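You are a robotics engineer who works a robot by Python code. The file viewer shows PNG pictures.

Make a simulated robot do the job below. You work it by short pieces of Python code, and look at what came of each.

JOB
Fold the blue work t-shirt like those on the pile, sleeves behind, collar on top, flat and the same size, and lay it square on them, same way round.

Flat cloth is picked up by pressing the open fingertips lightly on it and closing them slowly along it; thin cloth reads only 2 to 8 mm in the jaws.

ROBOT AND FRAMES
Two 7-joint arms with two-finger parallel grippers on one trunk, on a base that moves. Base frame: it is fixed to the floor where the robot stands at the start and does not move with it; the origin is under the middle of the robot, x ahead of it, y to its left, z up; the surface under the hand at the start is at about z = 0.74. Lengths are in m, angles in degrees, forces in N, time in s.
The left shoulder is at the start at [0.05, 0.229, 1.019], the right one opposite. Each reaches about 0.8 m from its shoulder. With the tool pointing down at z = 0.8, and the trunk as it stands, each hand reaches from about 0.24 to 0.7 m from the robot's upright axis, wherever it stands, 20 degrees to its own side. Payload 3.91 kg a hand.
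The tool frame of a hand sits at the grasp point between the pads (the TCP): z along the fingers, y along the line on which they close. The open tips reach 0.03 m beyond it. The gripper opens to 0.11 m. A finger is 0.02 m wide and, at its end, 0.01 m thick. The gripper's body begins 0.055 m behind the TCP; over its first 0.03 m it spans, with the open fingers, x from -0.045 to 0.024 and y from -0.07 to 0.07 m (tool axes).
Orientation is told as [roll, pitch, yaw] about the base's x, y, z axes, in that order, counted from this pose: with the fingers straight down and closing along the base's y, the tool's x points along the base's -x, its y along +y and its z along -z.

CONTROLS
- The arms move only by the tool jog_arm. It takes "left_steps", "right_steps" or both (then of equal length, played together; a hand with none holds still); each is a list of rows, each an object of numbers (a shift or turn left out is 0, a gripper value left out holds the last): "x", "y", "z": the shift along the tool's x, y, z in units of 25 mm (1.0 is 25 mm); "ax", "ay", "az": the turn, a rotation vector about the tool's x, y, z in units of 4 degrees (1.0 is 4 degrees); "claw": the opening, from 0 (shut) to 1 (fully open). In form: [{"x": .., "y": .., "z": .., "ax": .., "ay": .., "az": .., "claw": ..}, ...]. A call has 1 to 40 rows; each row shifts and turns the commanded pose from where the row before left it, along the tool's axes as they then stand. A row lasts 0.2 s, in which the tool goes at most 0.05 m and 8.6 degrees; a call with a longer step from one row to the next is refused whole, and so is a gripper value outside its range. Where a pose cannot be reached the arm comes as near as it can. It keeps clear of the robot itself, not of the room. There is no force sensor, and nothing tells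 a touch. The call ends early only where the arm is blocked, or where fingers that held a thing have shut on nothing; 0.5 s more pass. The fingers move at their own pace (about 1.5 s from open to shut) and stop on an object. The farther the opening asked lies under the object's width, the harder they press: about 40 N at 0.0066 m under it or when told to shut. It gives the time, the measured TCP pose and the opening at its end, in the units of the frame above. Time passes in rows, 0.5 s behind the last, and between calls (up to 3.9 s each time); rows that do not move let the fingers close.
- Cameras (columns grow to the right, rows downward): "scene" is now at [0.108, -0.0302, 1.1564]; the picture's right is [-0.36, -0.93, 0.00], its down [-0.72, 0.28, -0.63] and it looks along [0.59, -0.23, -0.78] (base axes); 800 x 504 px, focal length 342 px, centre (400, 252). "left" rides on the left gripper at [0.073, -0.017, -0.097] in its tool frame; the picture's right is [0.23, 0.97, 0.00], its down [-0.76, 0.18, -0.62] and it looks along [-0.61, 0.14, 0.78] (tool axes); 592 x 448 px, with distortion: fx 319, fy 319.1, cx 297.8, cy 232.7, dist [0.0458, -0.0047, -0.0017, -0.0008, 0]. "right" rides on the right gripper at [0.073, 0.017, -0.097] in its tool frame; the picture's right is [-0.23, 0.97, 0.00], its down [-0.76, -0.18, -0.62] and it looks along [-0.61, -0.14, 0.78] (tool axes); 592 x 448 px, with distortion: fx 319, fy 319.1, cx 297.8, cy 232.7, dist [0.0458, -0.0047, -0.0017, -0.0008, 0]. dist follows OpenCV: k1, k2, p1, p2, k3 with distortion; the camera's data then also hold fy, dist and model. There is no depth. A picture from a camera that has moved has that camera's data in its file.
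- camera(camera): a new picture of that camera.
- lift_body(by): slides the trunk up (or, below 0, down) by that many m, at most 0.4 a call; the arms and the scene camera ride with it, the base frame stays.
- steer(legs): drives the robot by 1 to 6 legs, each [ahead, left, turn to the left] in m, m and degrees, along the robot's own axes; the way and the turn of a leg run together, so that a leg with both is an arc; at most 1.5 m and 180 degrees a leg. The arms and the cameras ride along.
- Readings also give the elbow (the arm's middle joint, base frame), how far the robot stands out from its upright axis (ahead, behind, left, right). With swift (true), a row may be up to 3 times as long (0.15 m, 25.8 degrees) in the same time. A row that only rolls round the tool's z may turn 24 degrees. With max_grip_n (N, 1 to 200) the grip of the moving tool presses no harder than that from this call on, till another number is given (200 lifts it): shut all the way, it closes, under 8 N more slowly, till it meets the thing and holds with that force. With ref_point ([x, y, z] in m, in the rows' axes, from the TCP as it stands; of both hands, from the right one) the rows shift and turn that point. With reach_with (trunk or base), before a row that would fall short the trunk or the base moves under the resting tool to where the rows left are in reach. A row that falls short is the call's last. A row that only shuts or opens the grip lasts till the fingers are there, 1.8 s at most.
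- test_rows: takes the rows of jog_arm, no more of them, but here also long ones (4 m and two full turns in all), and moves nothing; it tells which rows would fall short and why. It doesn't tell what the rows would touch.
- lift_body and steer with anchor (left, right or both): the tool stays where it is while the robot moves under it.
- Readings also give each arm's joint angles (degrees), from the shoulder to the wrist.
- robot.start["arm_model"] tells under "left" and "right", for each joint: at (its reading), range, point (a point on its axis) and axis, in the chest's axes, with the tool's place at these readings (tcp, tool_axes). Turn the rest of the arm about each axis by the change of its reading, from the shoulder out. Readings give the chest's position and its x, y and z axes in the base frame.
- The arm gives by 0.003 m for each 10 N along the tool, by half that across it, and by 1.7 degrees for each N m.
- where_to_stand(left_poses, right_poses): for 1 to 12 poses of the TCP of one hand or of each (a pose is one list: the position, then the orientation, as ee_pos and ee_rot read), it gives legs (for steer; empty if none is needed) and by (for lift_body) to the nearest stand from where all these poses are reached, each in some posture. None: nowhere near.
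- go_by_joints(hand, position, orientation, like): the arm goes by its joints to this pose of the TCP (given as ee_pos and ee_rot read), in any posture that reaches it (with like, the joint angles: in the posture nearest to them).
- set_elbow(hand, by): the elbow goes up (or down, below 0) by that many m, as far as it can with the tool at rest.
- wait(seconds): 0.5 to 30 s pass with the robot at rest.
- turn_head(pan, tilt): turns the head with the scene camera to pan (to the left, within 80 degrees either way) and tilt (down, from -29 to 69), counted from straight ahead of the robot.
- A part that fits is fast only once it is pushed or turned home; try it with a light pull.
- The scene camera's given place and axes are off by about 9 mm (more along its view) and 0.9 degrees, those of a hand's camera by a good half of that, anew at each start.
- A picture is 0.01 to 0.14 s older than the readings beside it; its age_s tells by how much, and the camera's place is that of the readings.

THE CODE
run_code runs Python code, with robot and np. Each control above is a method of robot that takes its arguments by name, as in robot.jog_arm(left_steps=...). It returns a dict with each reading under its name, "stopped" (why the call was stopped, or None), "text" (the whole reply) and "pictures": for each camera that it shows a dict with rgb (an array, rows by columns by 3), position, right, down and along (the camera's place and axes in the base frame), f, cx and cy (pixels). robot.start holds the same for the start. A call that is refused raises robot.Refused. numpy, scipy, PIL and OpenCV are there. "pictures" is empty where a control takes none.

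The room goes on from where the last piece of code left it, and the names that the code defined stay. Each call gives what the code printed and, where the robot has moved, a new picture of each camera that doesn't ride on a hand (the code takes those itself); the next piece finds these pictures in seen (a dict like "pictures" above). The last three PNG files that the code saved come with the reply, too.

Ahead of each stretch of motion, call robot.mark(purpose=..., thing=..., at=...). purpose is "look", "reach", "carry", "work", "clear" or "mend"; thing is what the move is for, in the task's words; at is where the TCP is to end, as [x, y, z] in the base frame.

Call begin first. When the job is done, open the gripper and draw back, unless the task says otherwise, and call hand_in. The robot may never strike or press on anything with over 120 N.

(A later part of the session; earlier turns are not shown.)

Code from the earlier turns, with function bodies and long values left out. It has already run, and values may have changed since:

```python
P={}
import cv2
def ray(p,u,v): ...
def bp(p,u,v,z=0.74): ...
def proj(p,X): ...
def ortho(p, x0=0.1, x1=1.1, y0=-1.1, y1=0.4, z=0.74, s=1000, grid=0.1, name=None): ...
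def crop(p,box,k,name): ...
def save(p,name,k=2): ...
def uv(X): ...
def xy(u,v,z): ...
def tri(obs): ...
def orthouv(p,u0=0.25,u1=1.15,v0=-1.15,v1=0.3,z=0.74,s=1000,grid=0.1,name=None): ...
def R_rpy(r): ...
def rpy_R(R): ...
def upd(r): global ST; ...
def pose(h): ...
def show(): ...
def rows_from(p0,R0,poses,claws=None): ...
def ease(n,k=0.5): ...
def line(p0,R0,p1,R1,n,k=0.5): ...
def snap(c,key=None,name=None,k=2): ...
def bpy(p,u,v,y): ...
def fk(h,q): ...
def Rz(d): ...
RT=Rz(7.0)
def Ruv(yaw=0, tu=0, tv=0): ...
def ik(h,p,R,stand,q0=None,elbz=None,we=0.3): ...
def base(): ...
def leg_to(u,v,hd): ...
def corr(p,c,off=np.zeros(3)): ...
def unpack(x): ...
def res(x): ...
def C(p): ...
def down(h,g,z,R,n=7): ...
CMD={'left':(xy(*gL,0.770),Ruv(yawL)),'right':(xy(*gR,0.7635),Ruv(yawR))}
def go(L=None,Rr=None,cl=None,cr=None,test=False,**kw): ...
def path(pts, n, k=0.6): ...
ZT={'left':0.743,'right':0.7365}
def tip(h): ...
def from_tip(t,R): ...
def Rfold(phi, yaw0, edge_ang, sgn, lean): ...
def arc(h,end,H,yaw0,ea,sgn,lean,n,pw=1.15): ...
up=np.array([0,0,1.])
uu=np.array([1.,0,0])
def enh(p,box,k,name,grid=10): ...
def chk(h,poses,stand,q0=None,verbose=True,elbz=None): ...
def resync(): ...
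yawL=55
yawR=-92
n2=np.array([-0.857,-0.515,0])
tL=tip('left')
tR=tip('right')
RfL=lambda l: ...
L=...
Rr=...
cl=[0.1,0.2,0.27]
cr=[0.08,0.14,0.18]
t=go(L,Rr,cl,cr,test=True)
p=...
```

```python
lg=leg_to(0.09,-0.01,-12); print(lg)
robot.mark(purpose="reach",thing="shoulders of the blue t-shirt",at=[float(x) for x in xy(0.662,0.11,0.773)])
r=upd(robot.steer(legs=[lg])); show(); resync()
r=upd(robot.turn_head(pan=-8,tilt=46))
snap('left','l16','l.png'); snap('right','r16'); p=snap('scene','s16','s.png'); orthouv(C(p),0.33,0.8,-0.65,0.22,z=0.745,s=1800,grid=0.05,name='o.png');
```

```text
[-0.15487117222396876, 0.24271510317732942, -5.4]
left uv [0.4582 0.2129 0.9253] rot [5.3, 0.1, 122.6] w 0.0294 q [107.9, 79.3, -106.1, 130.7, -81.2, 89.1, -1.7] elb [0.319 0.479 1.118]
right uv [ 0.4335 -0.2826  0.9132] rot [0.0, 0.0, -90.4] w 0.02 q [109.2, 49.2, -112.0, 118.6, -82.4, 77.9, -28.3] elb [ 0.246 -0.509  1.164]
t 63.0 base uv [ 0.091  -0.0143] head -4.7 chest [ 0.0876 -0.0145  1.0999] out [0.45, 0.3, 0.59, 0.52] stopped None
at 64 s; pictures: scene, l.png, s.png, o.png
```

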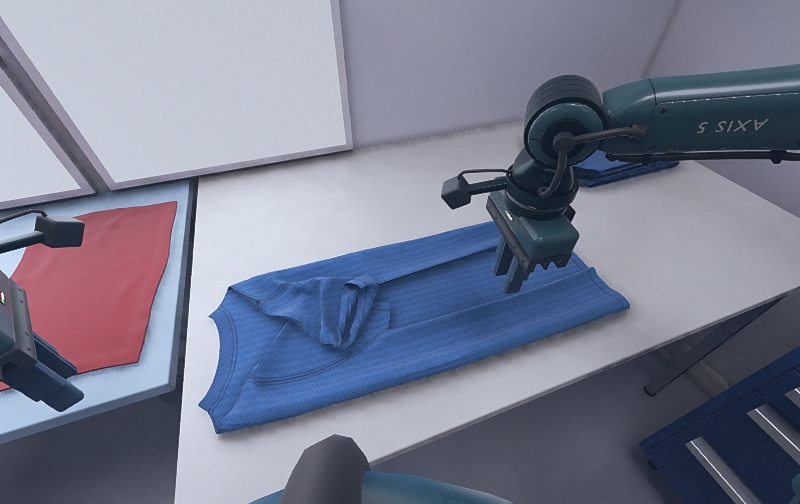

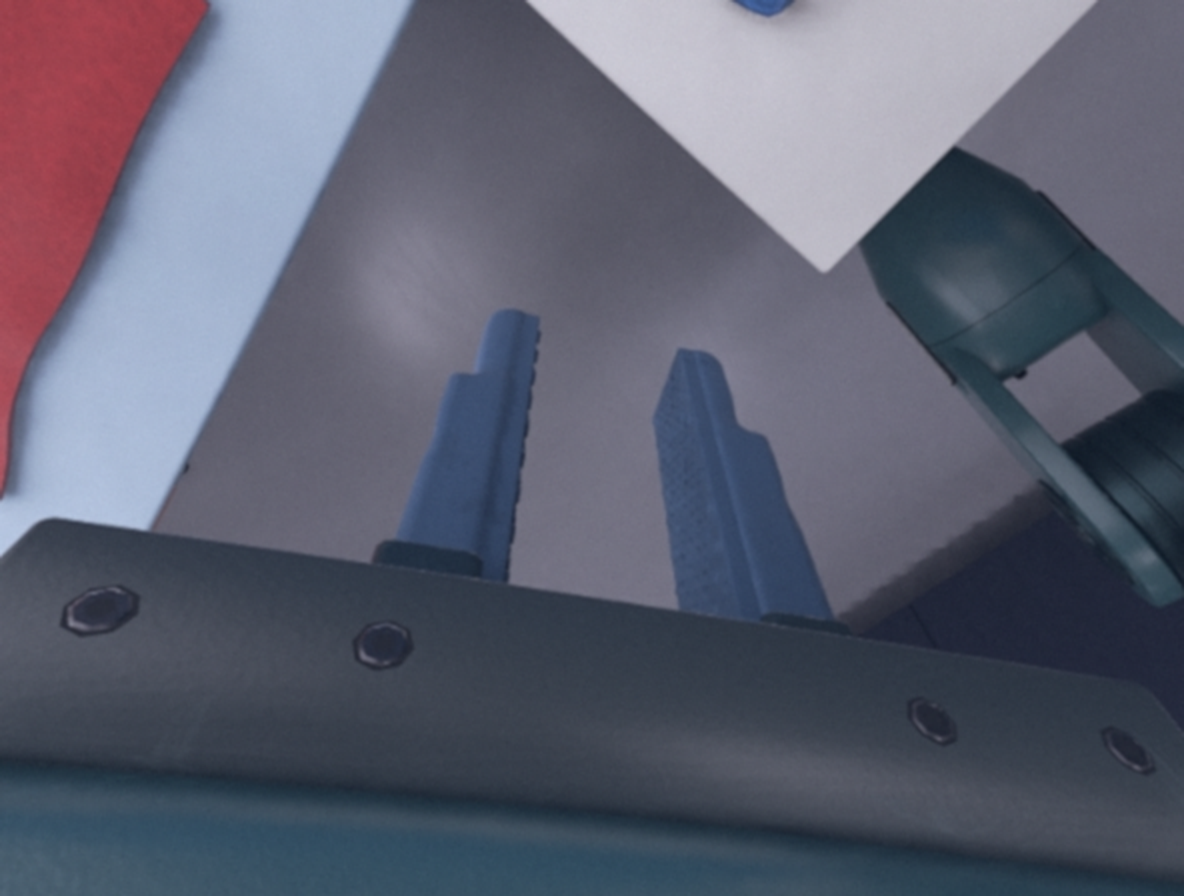

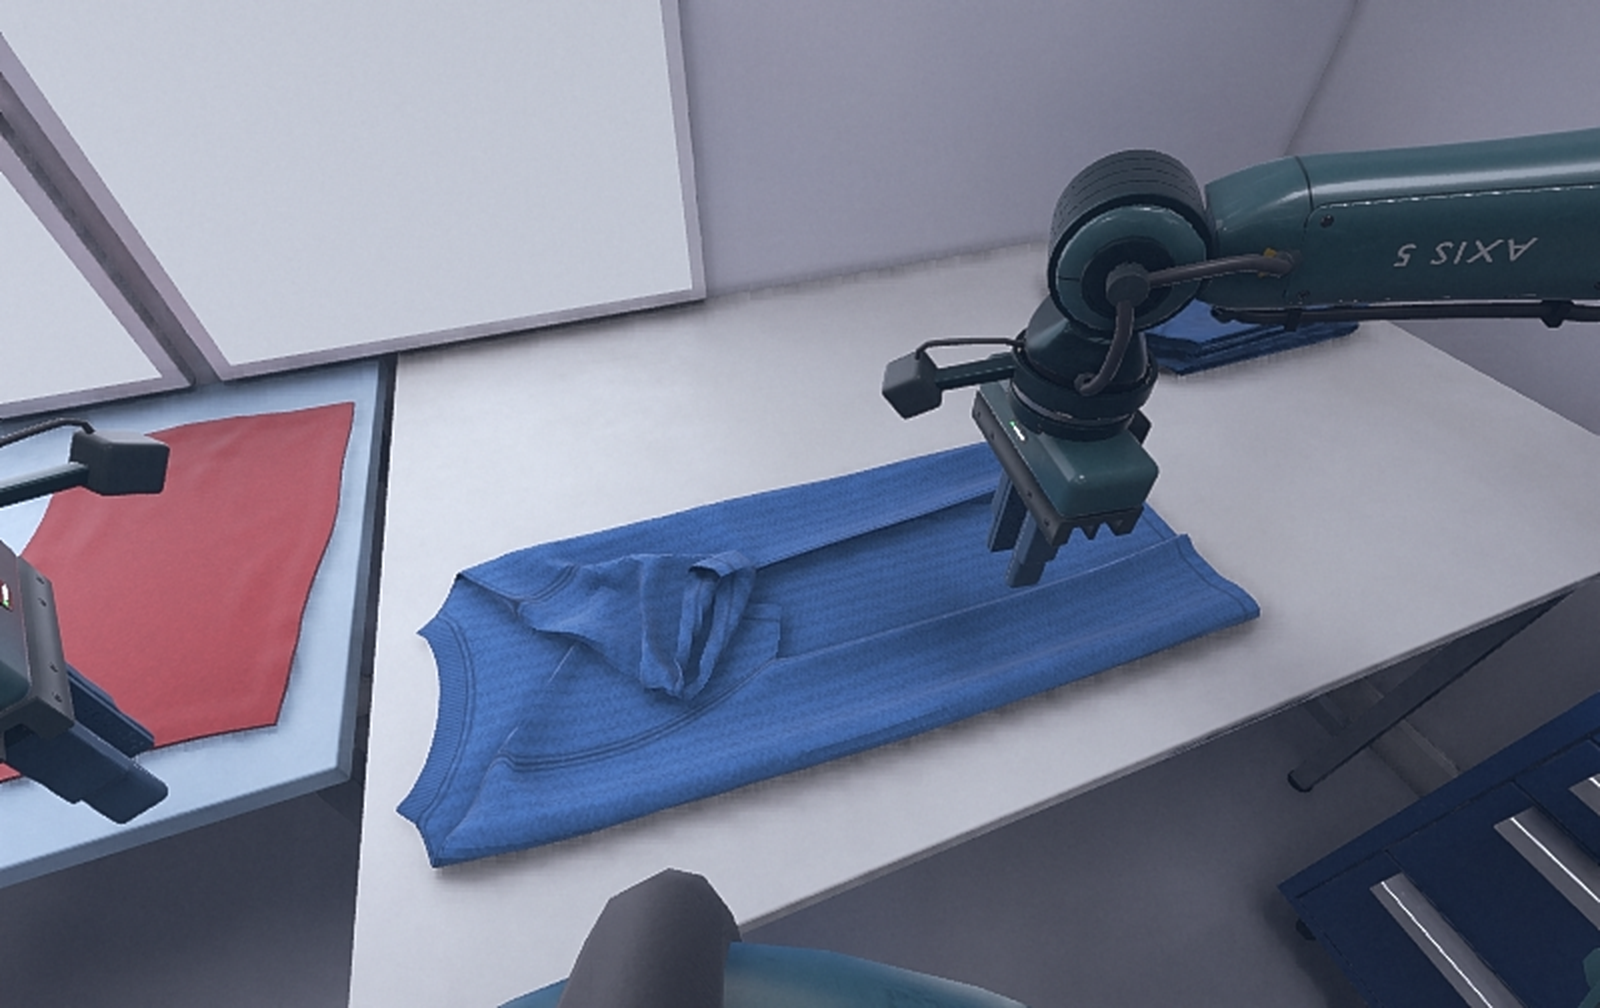

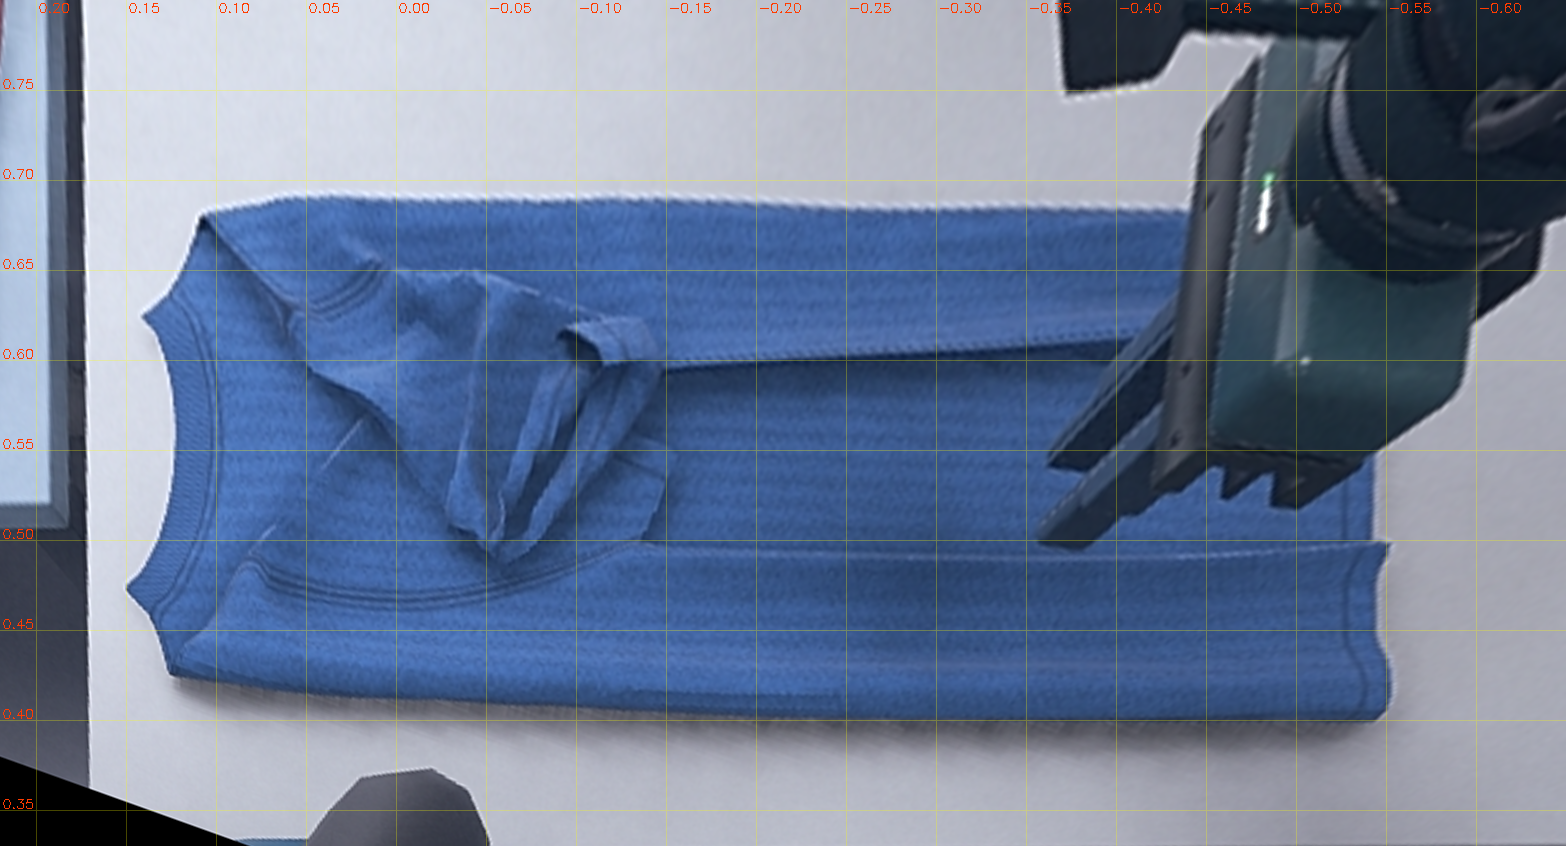

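```python
enh(P['s16'],(220,255,410,370),8,'c.png'); enh(P['s15'],(170,190,345,305),8,'c2.png')
def stereo_height(pa,pb,u0,u1,v0,v1,zs,s=1000,win=15):
    best=None
    for z in zs:
        A=orthouv(pa,u0,u1,v0,v1,z=z,s=s,grid=0).astype(np.float32).mean(2); B=orthouv(pb,u0,u1,v0,v1,z=z,s=s,grid=0).astype(np.float32).mean(2)
        f=lambda x:cv2.GaussianBlur(x,(0,0),win/2.5)
        a=A-f(A);b=B-f(B); n=f(a*b)/np.sqrt(f(a*a)*f(b*b)+1e-3)
        if best is None: best=n;Z=np.full_like(n,z)
        else: m=n>best;best=np.where(m,n,best);Z=np.where(m,z,Z)
    return Z,best
Z,q=stereo_height(C(P['s15']),C(P['s16']),0.48,0.72,-0.2,0.16,np.arange(0.732,0.79,0.001))
np.set_printoptions(linewidth=220)
print('      ',np.round(0.16-np.arange(10,360,20)/1000,2))
for i in range(10,240,20): print(round(0.72-i/1000,2),np.where(q[i,10::20]>0.6,(Z[i,10::20]-0.735)*1000,-1).round().astype(int))
```

```text
[ 0.15  0.13  0.11  0.09  0.07  0.05  0.03  0.01 -0.01 -0.03 -0.05 -0.07 -0.09 -0.11 -0.13 -0.15 -0.17 -0.19]
0.71 [-1 -1 -1  3  8  9 11  9 10  9  9  9  8 10 -1 -1 -1 -1]
0.69 [-1 -1 -1 11 25 23 24 19 21 21 22 21 22 24 25 24 23 22]
0.67 [-1 -1 -1 -1 28 25 23 20 18 20 21 20 22 25 23 24 21 21]
0.65 [-1 -1 -1 19 20 37 19 20 -1 29 32 -1 11 11 17 15 14 11]
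0.63 [ 3  3 -1 -1 21 21 -2  8 28 34 32 29 -1 -1 26 15 -1 10]
0.61 [ 4  4  5  4  6 17 -1  9 13 21 27 29 -1 -1 30 15 14 15]
0.59 [ 1  2  3  3  6 14 19 21 18 -1 26 16 35 39 36 22 22 25]
0.57 [ 0  2  2  2  4  5 21 26 -1 -1 27 17 21 17 22 17  5  4]
0.55 [ 0  2  2  2  4 -1 12 19 20 25 26 20 18 17 13 16 -1 -1]
0.53 [ 1  1  1  2  5 -1 11  9 -1 24 24 21 15 18 -1 -1 -1 -1]
0.51 [ 1  1  2 -1 -1 -1 11  8  8 -1 28 19 21 -1 -1 -1 -1 -1]
0.49 [ 1  2  4 -1 -1 13  9 -1 -1 -1 -1 -1 -1 -1 -1 -1 -1 -1]
at 64 s; pictures: c.png, c2.png
```

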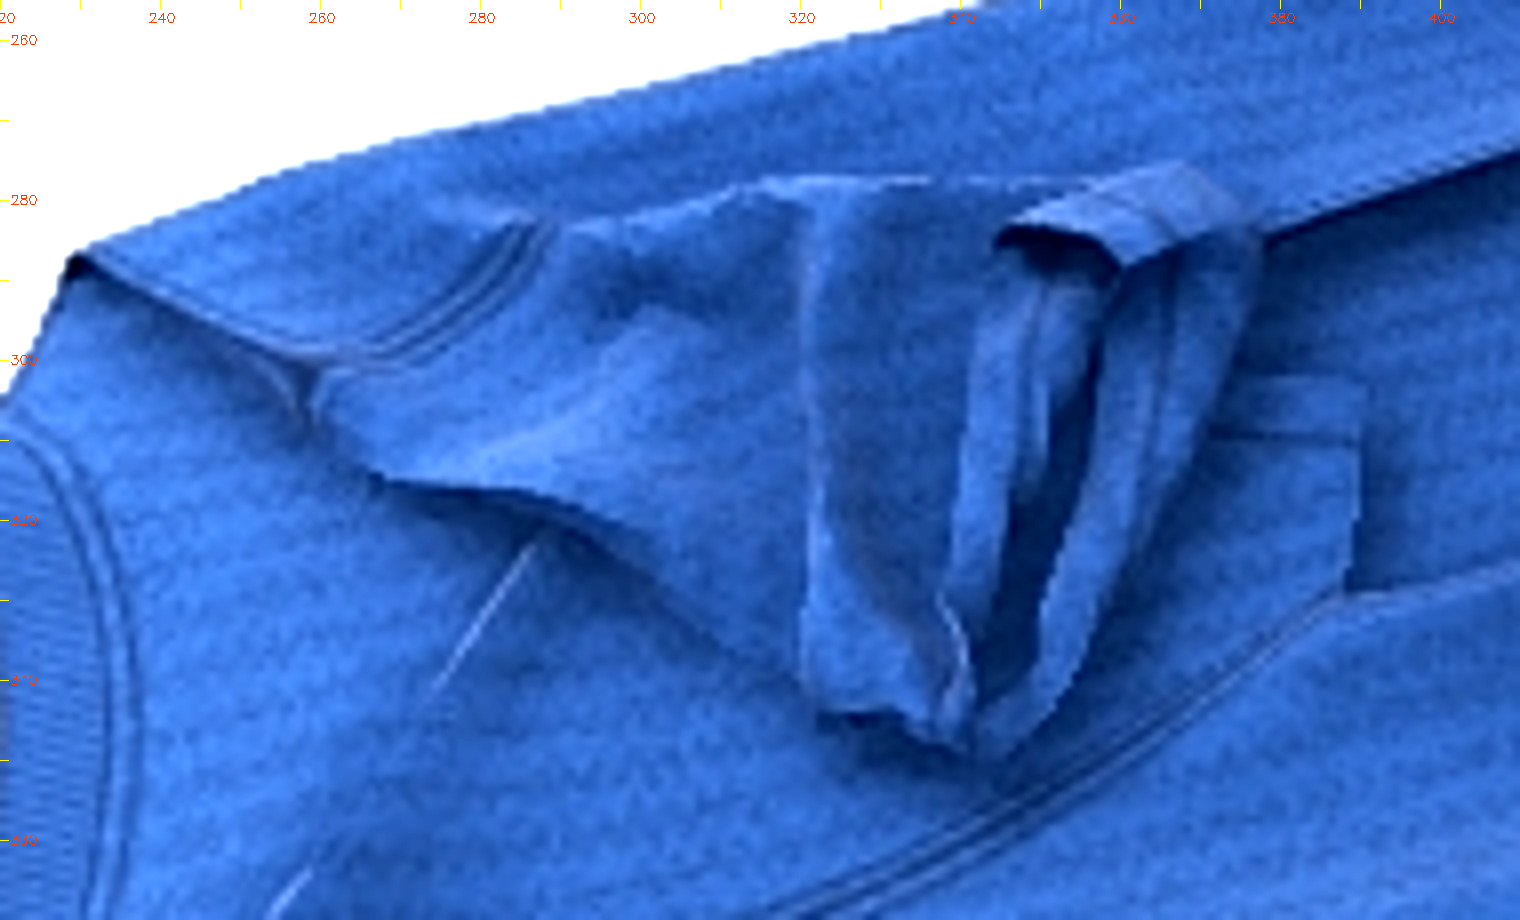

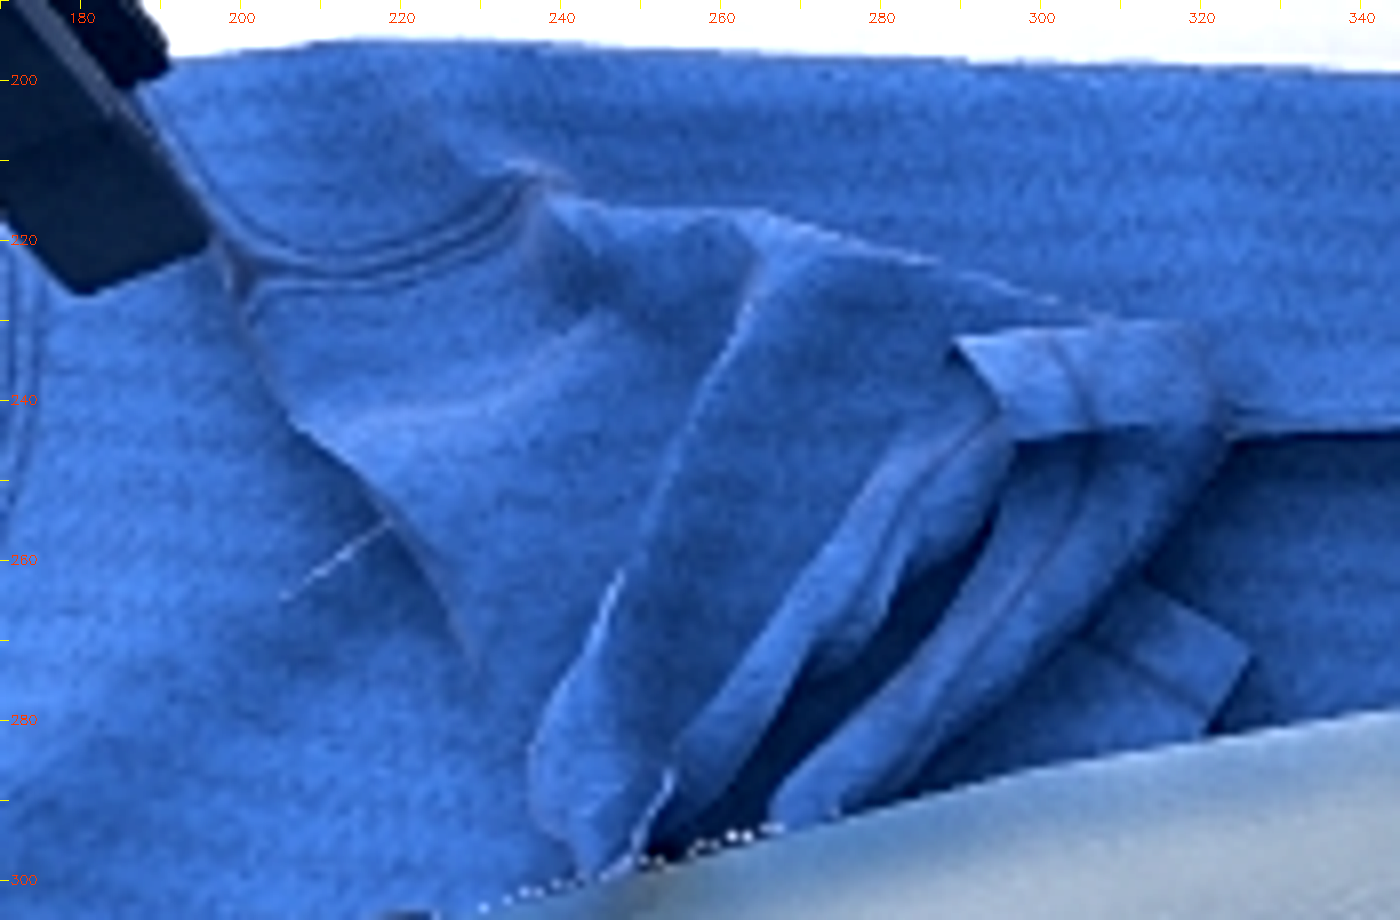

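```python
d=np.array([-0.83,-0.557,0]); Rk=Ruv(-146,15*0.83,15*0.557)
c0=np.array([0.655,-0.035,0]); z0=ZT['right']
Rr=path([CMD['right'],from_tip((0.58,-0.13,0.85),Ruv(-128,8,5)),from_tip(c0-d*0.004+up*(z0+0.055),Rk),from_tip(c0+up*(z0+0.021),Rk)],12,0.8)
Rr+=path([Rr[-1],from_tip(c0+d*0.025+up*(z0+0.0155),Rk),from_tip(c0+d*0.08+up*(z0+0.014),Rk),from_tip(c0+d*0.15+up*(z0+0.015),Rk),from_tip(c0+d*0.168+up*(z0+0.045),Rk),from_tip((0.46,-0.19,0.85),Ruv(-160,5,3))],17,0.7)
t=go(None,Rr,None,0.55,test=True)
if 'every row' in t['text']:
    robot.mark(purpose="mend",thing="bunched far sleeve of the blue t-shirt",at=[float(x) for x in Rr[-1][0]])
    go(None,Rr,None,0.55)
    snap('right','r17','r.png'); p=snap('scene','s17'); enh(p,(190,230,430,440),6,'c.png'); orthouv(C(p),0.33,0.8,-0.65,0.22,z=0.745,s=1800,grid=0.05,name='o.png');
```

```text
every row is in reach
Traceback (most recent call last):
  File "code39", line 9, in <module>
    go(None,Rr,None,0.55)
    ~~^^^^^^^^^^^^^^^^^^^
  File "code17", line 14, in go
    r=upd(robot.jog_arm(**a,**kw)); show()
          ~~~~~~~~~~~~~^^^^^^^^^^
Refused: row 8 steps farther than a row can; nothing moved
at 64 s; pictures: scene
```

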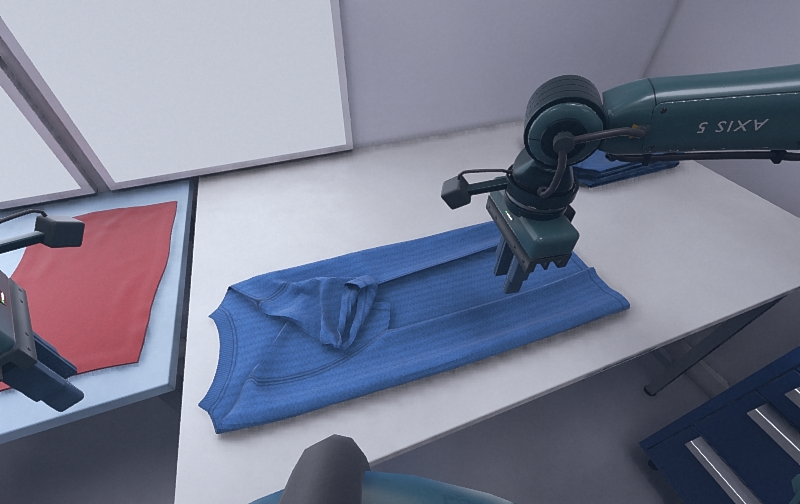

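```python
def maxstep(h,ps):
    rows=rows_from(*CMD[h],ps)
    return round(max(np.linalg.norm([r['x'],r['y'],r['z']])*0.025 for r in rows),4),round(max(np.linalg.norm([r['ax'],r['ay'],r['az']])*4 for r in rows),1)
Rr=path([CMD['right'],from_tip((0.58,-0.13,0.85),Ruv(-128,8,5)),from_tip(c0-d*0.004+up*(z0+0.055),Rk),from_tip(c0+up*(z0+0.021),Rk)],14,0.7)
Rr+=path([Rr[-1],from_tip(c0+d*0.025+up*(z0+0.0155),Rk),from_tip(c0+d*0.08+up*(z0+0.014),Rk),from_tip(c0+d*0.15+up*(z0+0.015),Rk),from_tip(c0+d*0.168+up*(z0+0.045),Rk),from_tip((0.46,-0.19,0.85),Ruv(-160,5,3))],17,0.7)
print(maxstep('right',Rr))
go(None,Rr,None,0.55)
snap('right','r17','r.png'); p=snap('scene','s17'); enh(p,(190,230,430,440),6,'c.png'); orthouv(C(p),0.33,0.8,-0.65,0.22,z=0.745,s=1800,grid=0.05,name='o.png');
```

```text
(np.float64(0.0433), np.float64(5.6))
left uv [0.4577 0.2134 0.9251] rot [5.3, 0.1, 122.6] w 0.0294 q [107.8, 79.3, -106.1, 130.7, -81.3, 89.0, -1.7] elb [0.319 0.479 1.119]
right uv [ 0.4569 -0.191   0.88  ] rot [-1.1, 5.9, -152.9] w 0.0602 q [107.2, 33.1, -115.7, 116.4, -87.6, 64.7, 48.4] elb [ 0.311 -0.452  1.172]
t 70.9 base uv [ 0.0909 -0.014 ] head -4.7 chest [ 0.0871 -0.0139  1.1005] out [0.49, 0.3, 0.59, 0.45] stopped None
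right meas-cmd [-0.0005  0.0006  0.0002] 0.2
at 71 s; pictures: scene, r.png, c.png, o.png
```

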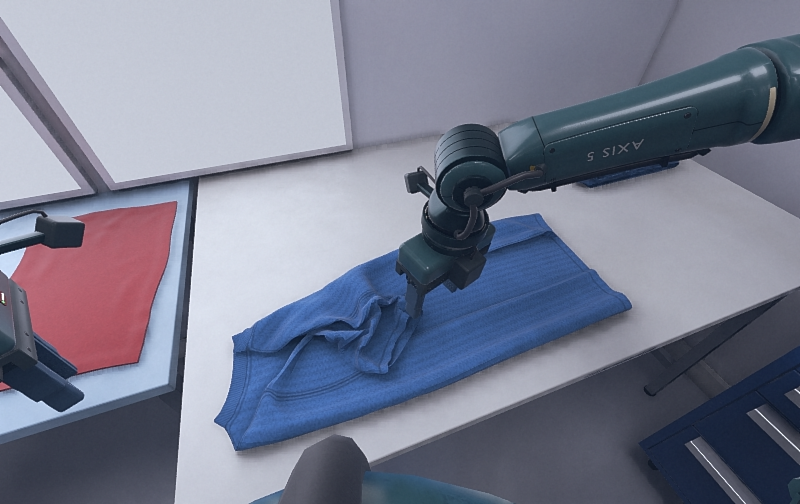

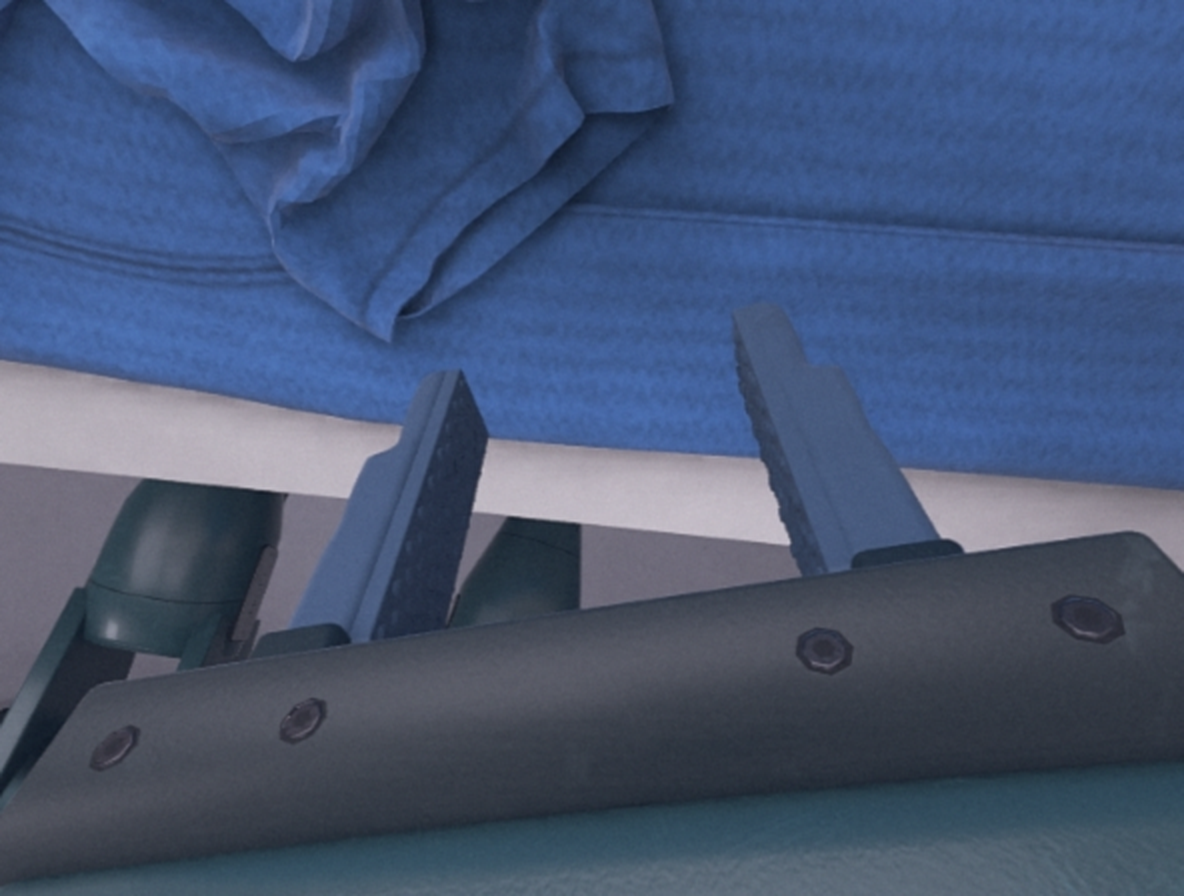

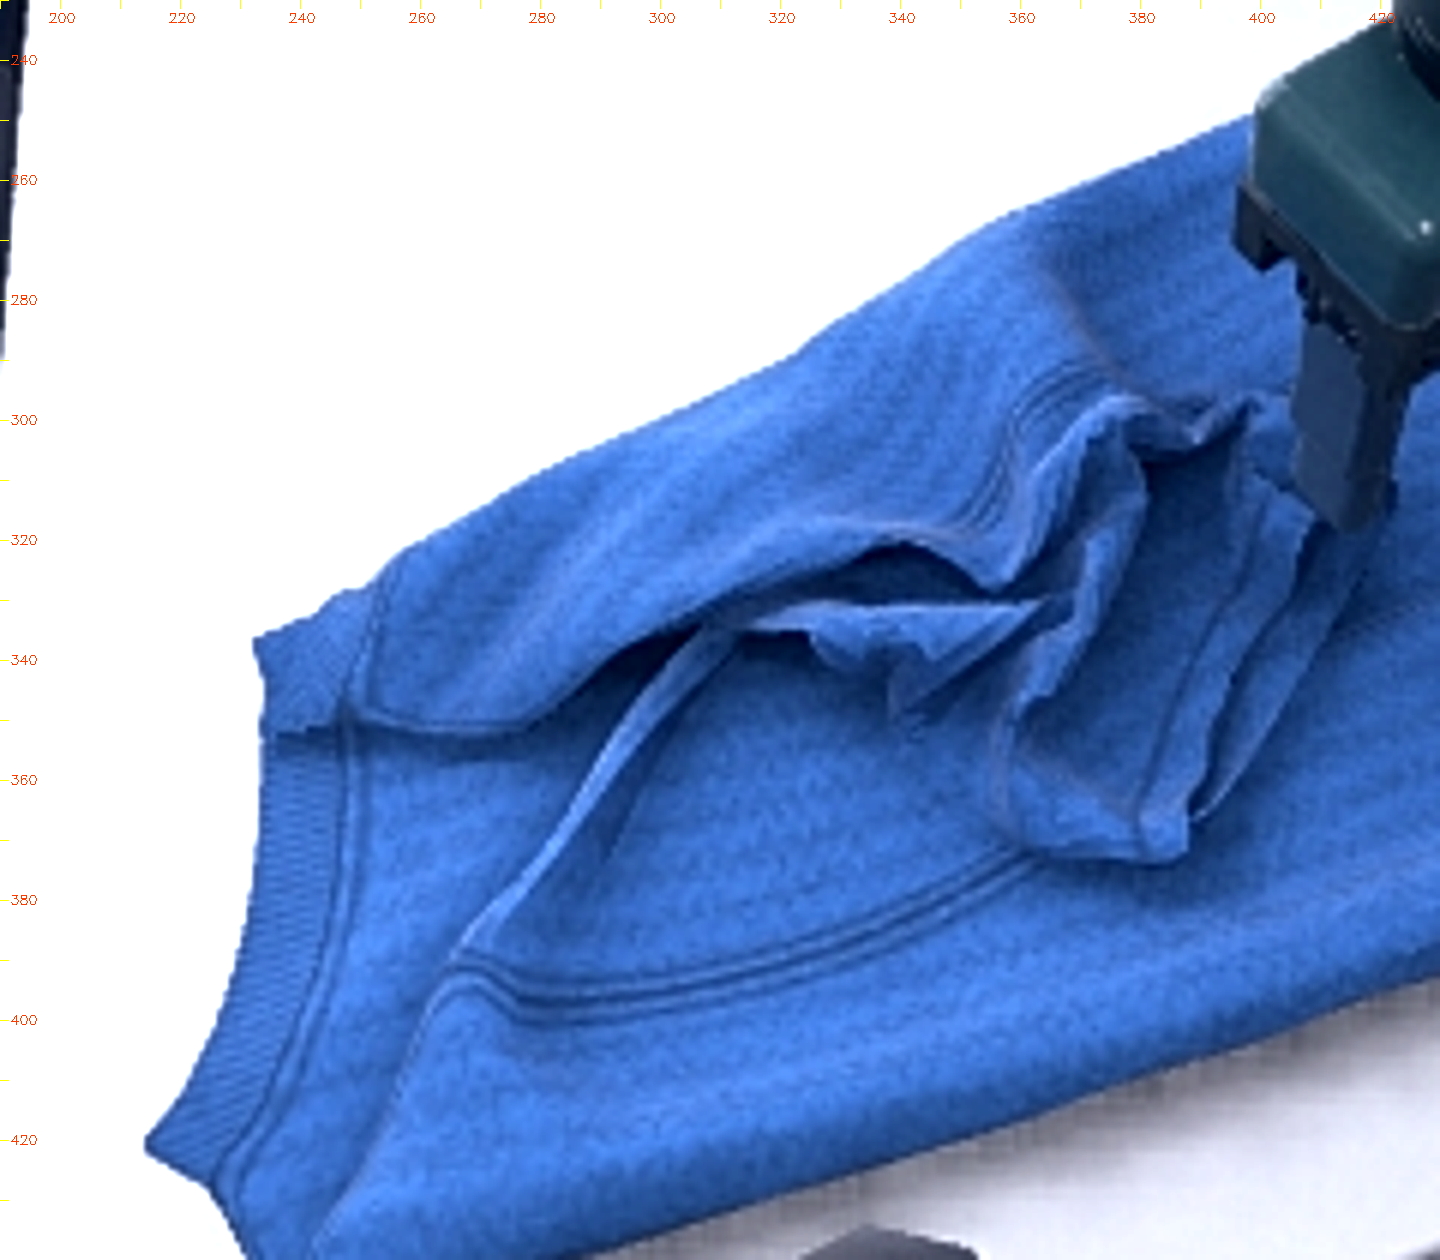

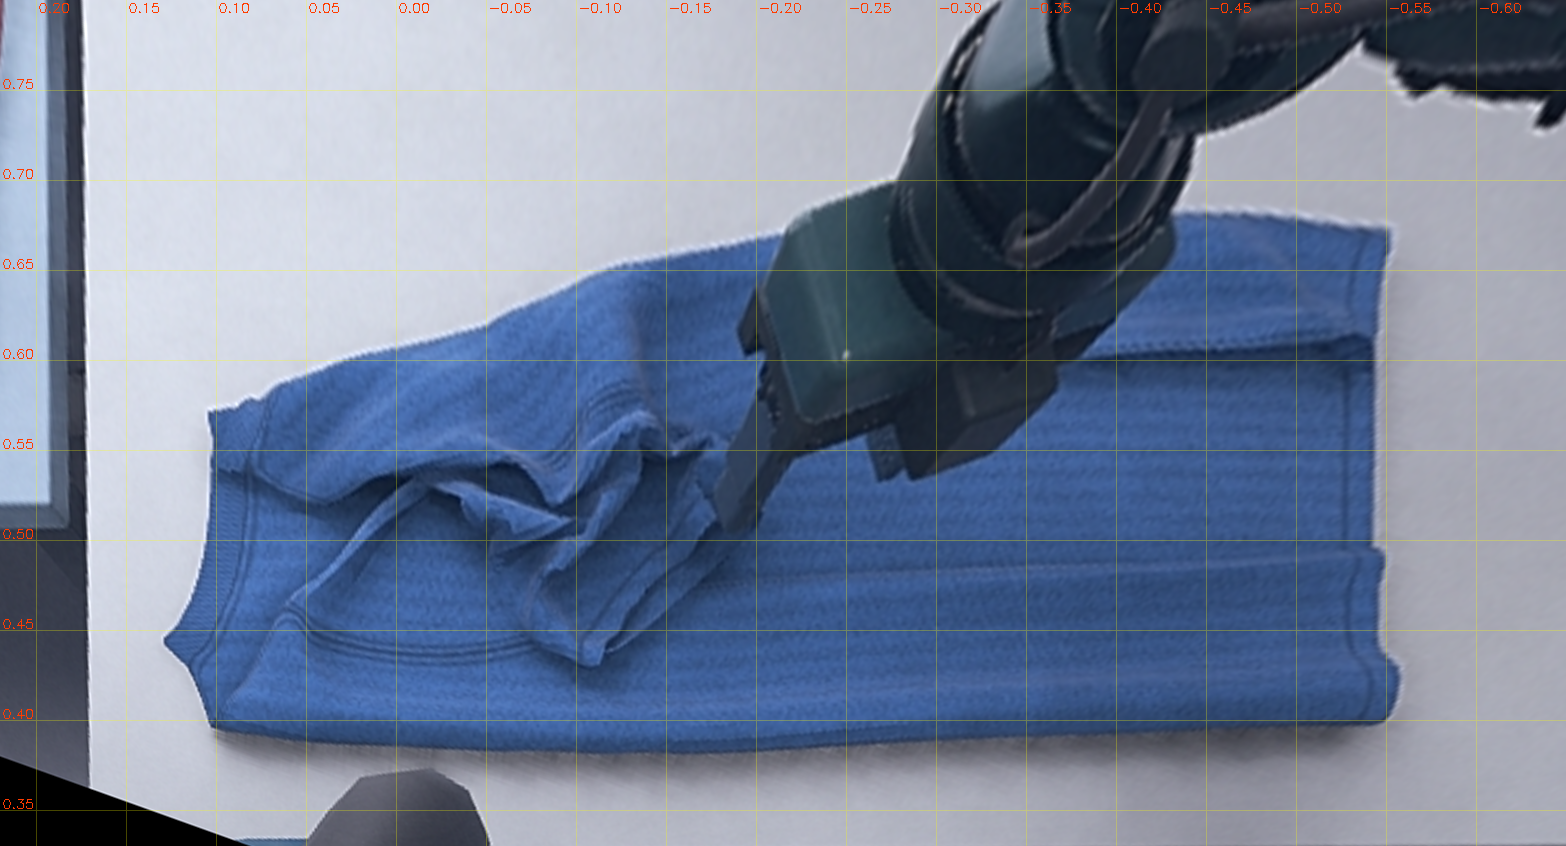

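```python
a,b=C(P['s17']),C(P['r17'])
for n,o1,o2 in [('hi corner',(387.5,373),(195,171)),('cuff split',(388,366),(199,159)),('seam kink',(359,349),(137,106)),('seam meets armhole',(362,372),(143,135))]:
    X,e=tri([(a,*o1),(b,*o2)]); print(n,uv(X).round(4),e)
Z,q=stereo_height(a,b,0.38,0.58,-0.24,0.04,np.arange(0.732,0.79,0.001),s=1500,win=18)
print('    ',np.round(0.04-np.arange(15,420,15)/1500,2))
for i in range(15,300,15): print('%.2f'%(0.58-i/1500),' '.join('%5d'%x for x in np.where(q[i,15::15]>0.6,(Z[i,15::15]-0.735)*1000,-9).round()))
orthouv(b,0.37,0.6,-0.25,0.04,z=0.753,s=4500,grid=0.02,name='o.png');
```

```text
hi corner [ 0.42   -0.1104  0.763 ] [array([0.6, 0.1]), array([-1.1, -0.6])]
cuff split [ 0.4298 -0.1142  0.7632] [array([0.4, 0.1]), array([-0.8, -0.5])]
seam kink [ 0.4638 -0.0809  0.7741] [array([0.5, 0.2]), array([-1.3, -0.8])]
seam meets armhole [ 0.4382 -0.0749  0.7563] [array([-1. , -0.3]), array([2.1, 1.3])]
     [ 0.03  0.02  0.01  0.   -0.01 -0.02 -0.03 -0.04 -0.05 -0.06 -0.07 -0.08 -0.09 -0.1  -0.11 -0.12 -0.13 -0.14 -0.15 -0.16 -0.17 -0.18 -0.19 -0.2  -0.21 -0.22 -0.23]
0.57    -9    -9    -9    -9    -9    -9    -9    -9    -9    -9    -9    -9    -9    -9    -9    -9    -9    -9    -9    -9    -9    -9    -9    -9    -9    -9    -9
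0.56    -9    -9    -9    -9    -9    -9    -9    -9    -9    -9    -9    -9    -9    -9    -9    -9    -9    -9    -9    -9    -9    -9    -9    -9    -9    -9    -9
0.55    -9    -9    -9    -9    -9    -9    -9    -9    -9    -9    -9    -9    -9    -9    -9    -9    -9    -9    -9    -9    -9    -9    -9    -9    -9    -9    -9
0.54    -9    -9    -9    -9    -9    -9    -9    -9    -9    -9    -9    -9    -9    -9    -9    -9    -9    -9    -9    -9    -9    -9    -9    -9    -9    31    36
0.53    -9    -9    -9    -9    -9    -9    -9    -9    -9    -9    -9    -9    -9    -9    -9    -9    -9    -9    -9    -9    -9    -9    -9    -9    -9    30    34
0.52    -9    -9    -9    -9    -9    -9    -9    44    -9    -9    -9    -9    -9    -9    -9    -9    -9    -9    -9    -9    -9    -9    -9    -9    -9    32    34
0.51    -9    -9    -9    -9    -9    -9    -9    43    -9    -9    -9    -9    -9    -9    -9    48    -9    -9    -9    -9    30    -9    -9    -9    -9    14    14
0.50    -9    -9    -9    -9    -9    -9    -9    42    -9    -9    -9    -9    -9    -9    35    51    47    -9    -9    -9    -9    -9    -9    -9    -9    13    13
0.49    -9    -9    -9    -9    -9    -9    -9    -9    -9    -9    -9    -9    -9    -9    34    53    55    -9    28    38    37    -9    -9    -9    13    13    14
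0.48    -9    -9    -9    -9    -9    -9    -9    -9    -9    -9    -9    -9    44    43    -9    55    -9    30    29    27    22    21    -9    -9    16    16    16
0.47    -9    -9    -9    -9    -9    -9    -9    -9    -9    -9    -9    39    40    44    45    -9    32    31    30    25    23    -9    -9    -9    -9    -9    -9
0.46    -9    -9    -9    -9    -9     2    -9    -9    -9    -9    -9    -9    39    -9    -9    40    33    32    28    26    17    17    17    18    18    18    19
0.45    -9    -9    -9    -9    -9    -9    -9    -9    -9    -9    -9    -9    -9    -9    42    43    43    29    29    -9    16    17    17    17    17    17    17
0.44    -9    -9    -9    18    18    18    18    18    18    18    -9    -9    -9    -9    33    46    29    28    29    16    16    16    16    16    16    16    16
0.43    -9    -9    17    18    18    18    18    18    18    18    -9    -9    -9    -9    29    29    29    -9    16    16    16    16    16    16    16    16    16
0.42    -9    -9    -9    -9    -9    -9    18    -9    -9    -9    -9    -9    -9    27    29    29    -9    -9    -9    17    17    17    17    17    17    17    17
0.41    -9    -9    -9    -9    -9    -9    -9    -9    -9    -9    -9    -9    -9    -9    -9    -9    -9    -9    -9    -9    -9    -9    -9    -9    -9    -9    -9
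0.40    -9    -9    -9    -9    -9    -9    -9    -9    -9    -9    -9    -9    -9    -9    -9    -9    -9    -9    -9    -9    -9    -9    -9    -9    -9    11    -9
0.39    17    17    17    18    -9    -9    -9    -9    -9    -9    -9    -9    -9    -9    -9    -9    -9    -9    -9    -9    -9    -9    -9    -9    -9    -9    -9
at 71 s; pictures: o.png
```

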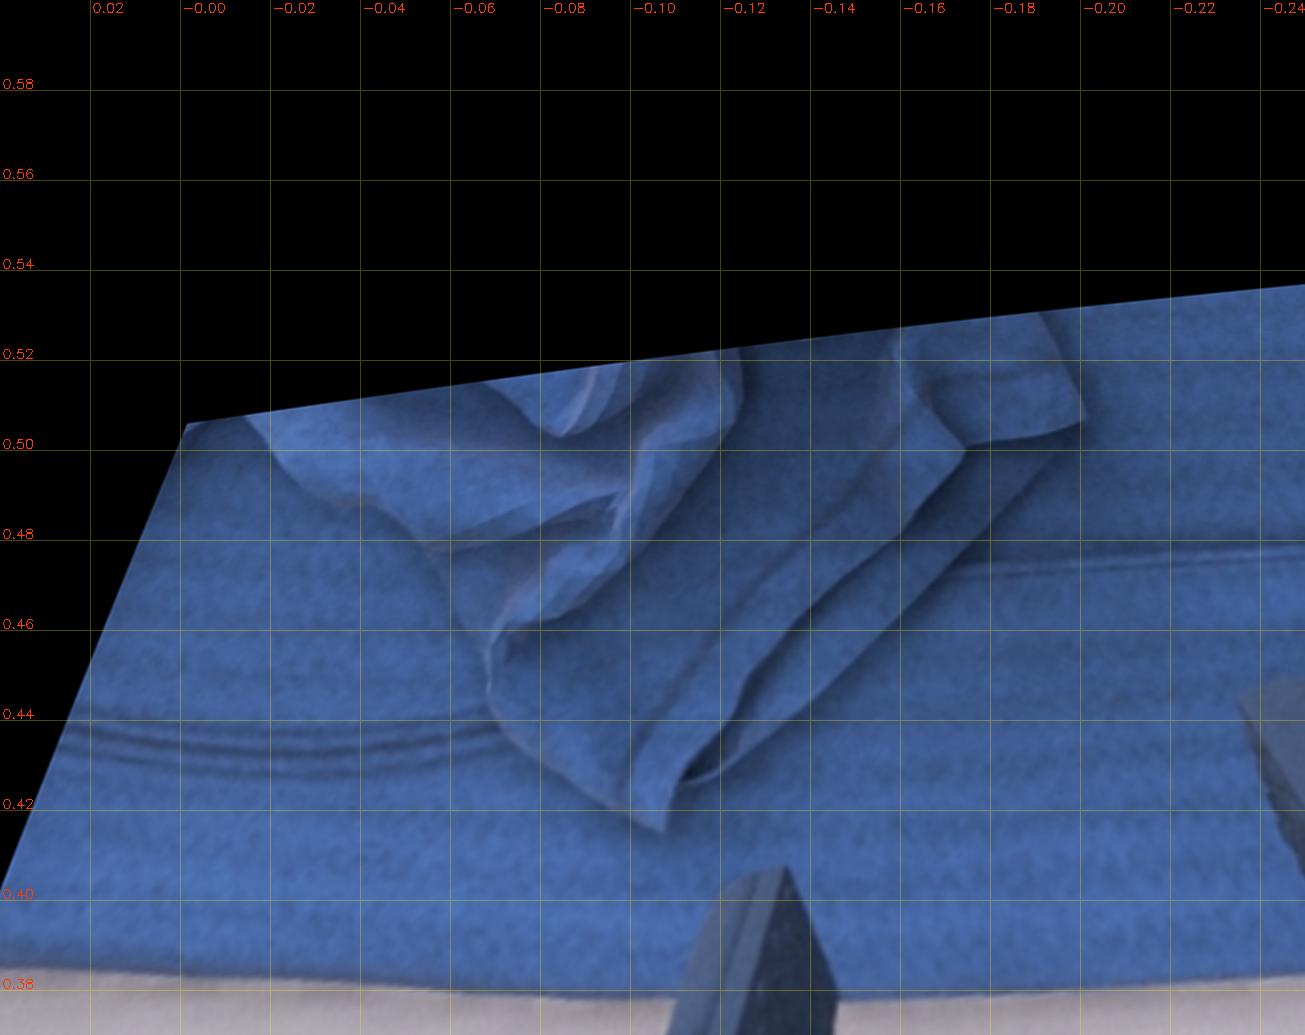

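```python
nin=np.array([0.68,0.733,0]); yawM=90+47
gM=np.array([0.433,-0.122,0])+nin*0.008
L=path([CMD['left'],from_tip((0.45,0.0,0.87),Ruv(130)),from_tip(gM+up*0.825+np.array([0.002,0.01,0]),Ruv(yawM)),from_tip(gM+up*0.80,Ruv(yawM))],13,0.8)
Rr=path([CMD['right'],from_tip((0.47,-0.37,0.87),Ruv(-165))],7,0.8)
print(maxstep('left',L),maxstep('right',Rr))
robot.mark(purpose="mend",thing="far sleeve of the blue t-shirt",at=[float(x) for x in xy(gM[0],gM[1],0.789)])
go(L,Rr,0.38,0.35)
p=snap('left','l18','l.png'); snap('scene','s18');
Z,q=stereo_height(C(P['s17']),C(p),0.38,0.56,-0.2,0.0,np.arange(0.732,0.80,0.001),s=1500,win=18)
print('    ',' '.join('%5.2f'%x for x in (0.0-np.arange(15,300,15)/1500)))
for i in range(15,270,15): print('%.2f'%(0.56-i/1500),' '.join('%5d'%x for x in np.where(q[i,15::15]>0.6,(Z[i,15::15]-0.735)*1000,-9).round()))
orthouv(C(p),0.37,0.6,-0.25,0.04,z=0.763,s=4500,grid=0.02,name='o.png');
```

```text
(np.float64(0.0394), np.float64(2.8)) (np.float64(0.0372), np.float64(1.6))
left uv [ 0.4377 -0.1155  0.8298] rot [0.0, -0.3, 143.9] w 0.0413 q [92.6, 9.2, -107.3, 102.3, -90.8, 73.1, 61.7] elb [0.492 0.166 1.108]
right uv [ 0.4699 -0.3693  0.9003] rot [-0.1, -0.1, -157.8] w 0.0381 q [111.5, 54.1, -119.4, 105.8, -80.8, 75.6, 20.1] elb [ 0.221 -0.522  1.162]
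t 73.8 base uv [ 0.0909 -0.014 ] head -4.7 chest [ 0.0871 -0.0138  1.0996] out [0.55, 0.3, 0.32, 0.54] stopped None
left meas-cmd [-0.0008  0.0006 -0.0002] 0.3
right meas-cmd [-0.0001  0.0007  0.0003] 0.2
     -0.01 -0.02 -0.03 -0.04 -0.05 -0.06 -0.07 -0.08 -0.09 -0.10 -0.11 -0.12 -0.13 -0.14 -0.15 -0.16 -0.17 -0.18 -0.19
0.55    -9    -9    -9    -9    -9    -9    -9    -9    -9    -9    -9    -9    -9    -9    -9    -9    -9    -9    -9
0.54    -9    -9    -9    -9    29    -9    -9    -9    -9    -9    -9    -9    -9    -9    -9    -9    -9    -9    -9
0.53    -9    -9    23    24    -9    -9    -9    -9    -9    -9    -9    -9    -9    -9    -9    -9    -9    -9    -9
0.52    -9    -9    -9    25    25    25    -9    -3    -9    -9    -9    -9    -9    -9    -9    -9    -9    -9    -9
0.51    -9    -9    -9    -9    27    26    23    22    21    -9    -9    -9    -9    -9    -9    -9    -9    -9    -9
0.50    -9    -9    -9    -9    -9    -9    -9    26    25    -9    40    -9    -9    -9    -9    -9    -9    -9    -9
0.49    -9    -9    -9    -9    -9    13    -9    27    28    29    30    34    -9    -9    -9    -9    -9    -9    -9
0.48    -9    -9    -9    -9    -9    -9    14    25    27    27    29    11    13    16    -9    -9    -9    -9    -9
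0.47    -9    -9    -9    -9    -9    -9    -9    27    27    28    12    12    15    17    16    14    -9    -9    -9
0.46    -9    -9    -9    -9    -9    -9    -9    -9    -9    12    12    13    15    16    16    15    -9    -9    -9
0.45     8    -9     8     7     7    -9    -9    -9    -9    13    13    17    15    17    17    -9     6    -9    -9
0.44     8     8     7     7     7    -9    -9    -9    -9    19    19    18    16    16    -9     6    -9    -9    -9
0.43     8    -9    -9    -9    -9    -9    -9    -9    -9    19    21    19    -9    -9    -9     7     7    -9    -9
0.42    -9    -9    -9    -9    -9    -9    -9    -9    -9    -9    21    22     9     8    -9     8    -9    -9    -9
0.41    -9    -9    -9    -9    -9    -9    -9    -9    -9    -9    -9    -9    -9    -9    -9    -9    -9    -9    -9
0.40    -9    -9    -9    -9    -9    -9    -9    -9    -9    -9    -9    -9    -9    -9    -9    -9    -9    -9    -9
0.39    -9    -9    -9    -9    -9    10    11    11    -9    -9    -9    -9    -9    -9    -9    -9    -9    -9    -9
at 74 s; pictures: scene, l.png, o.png
```

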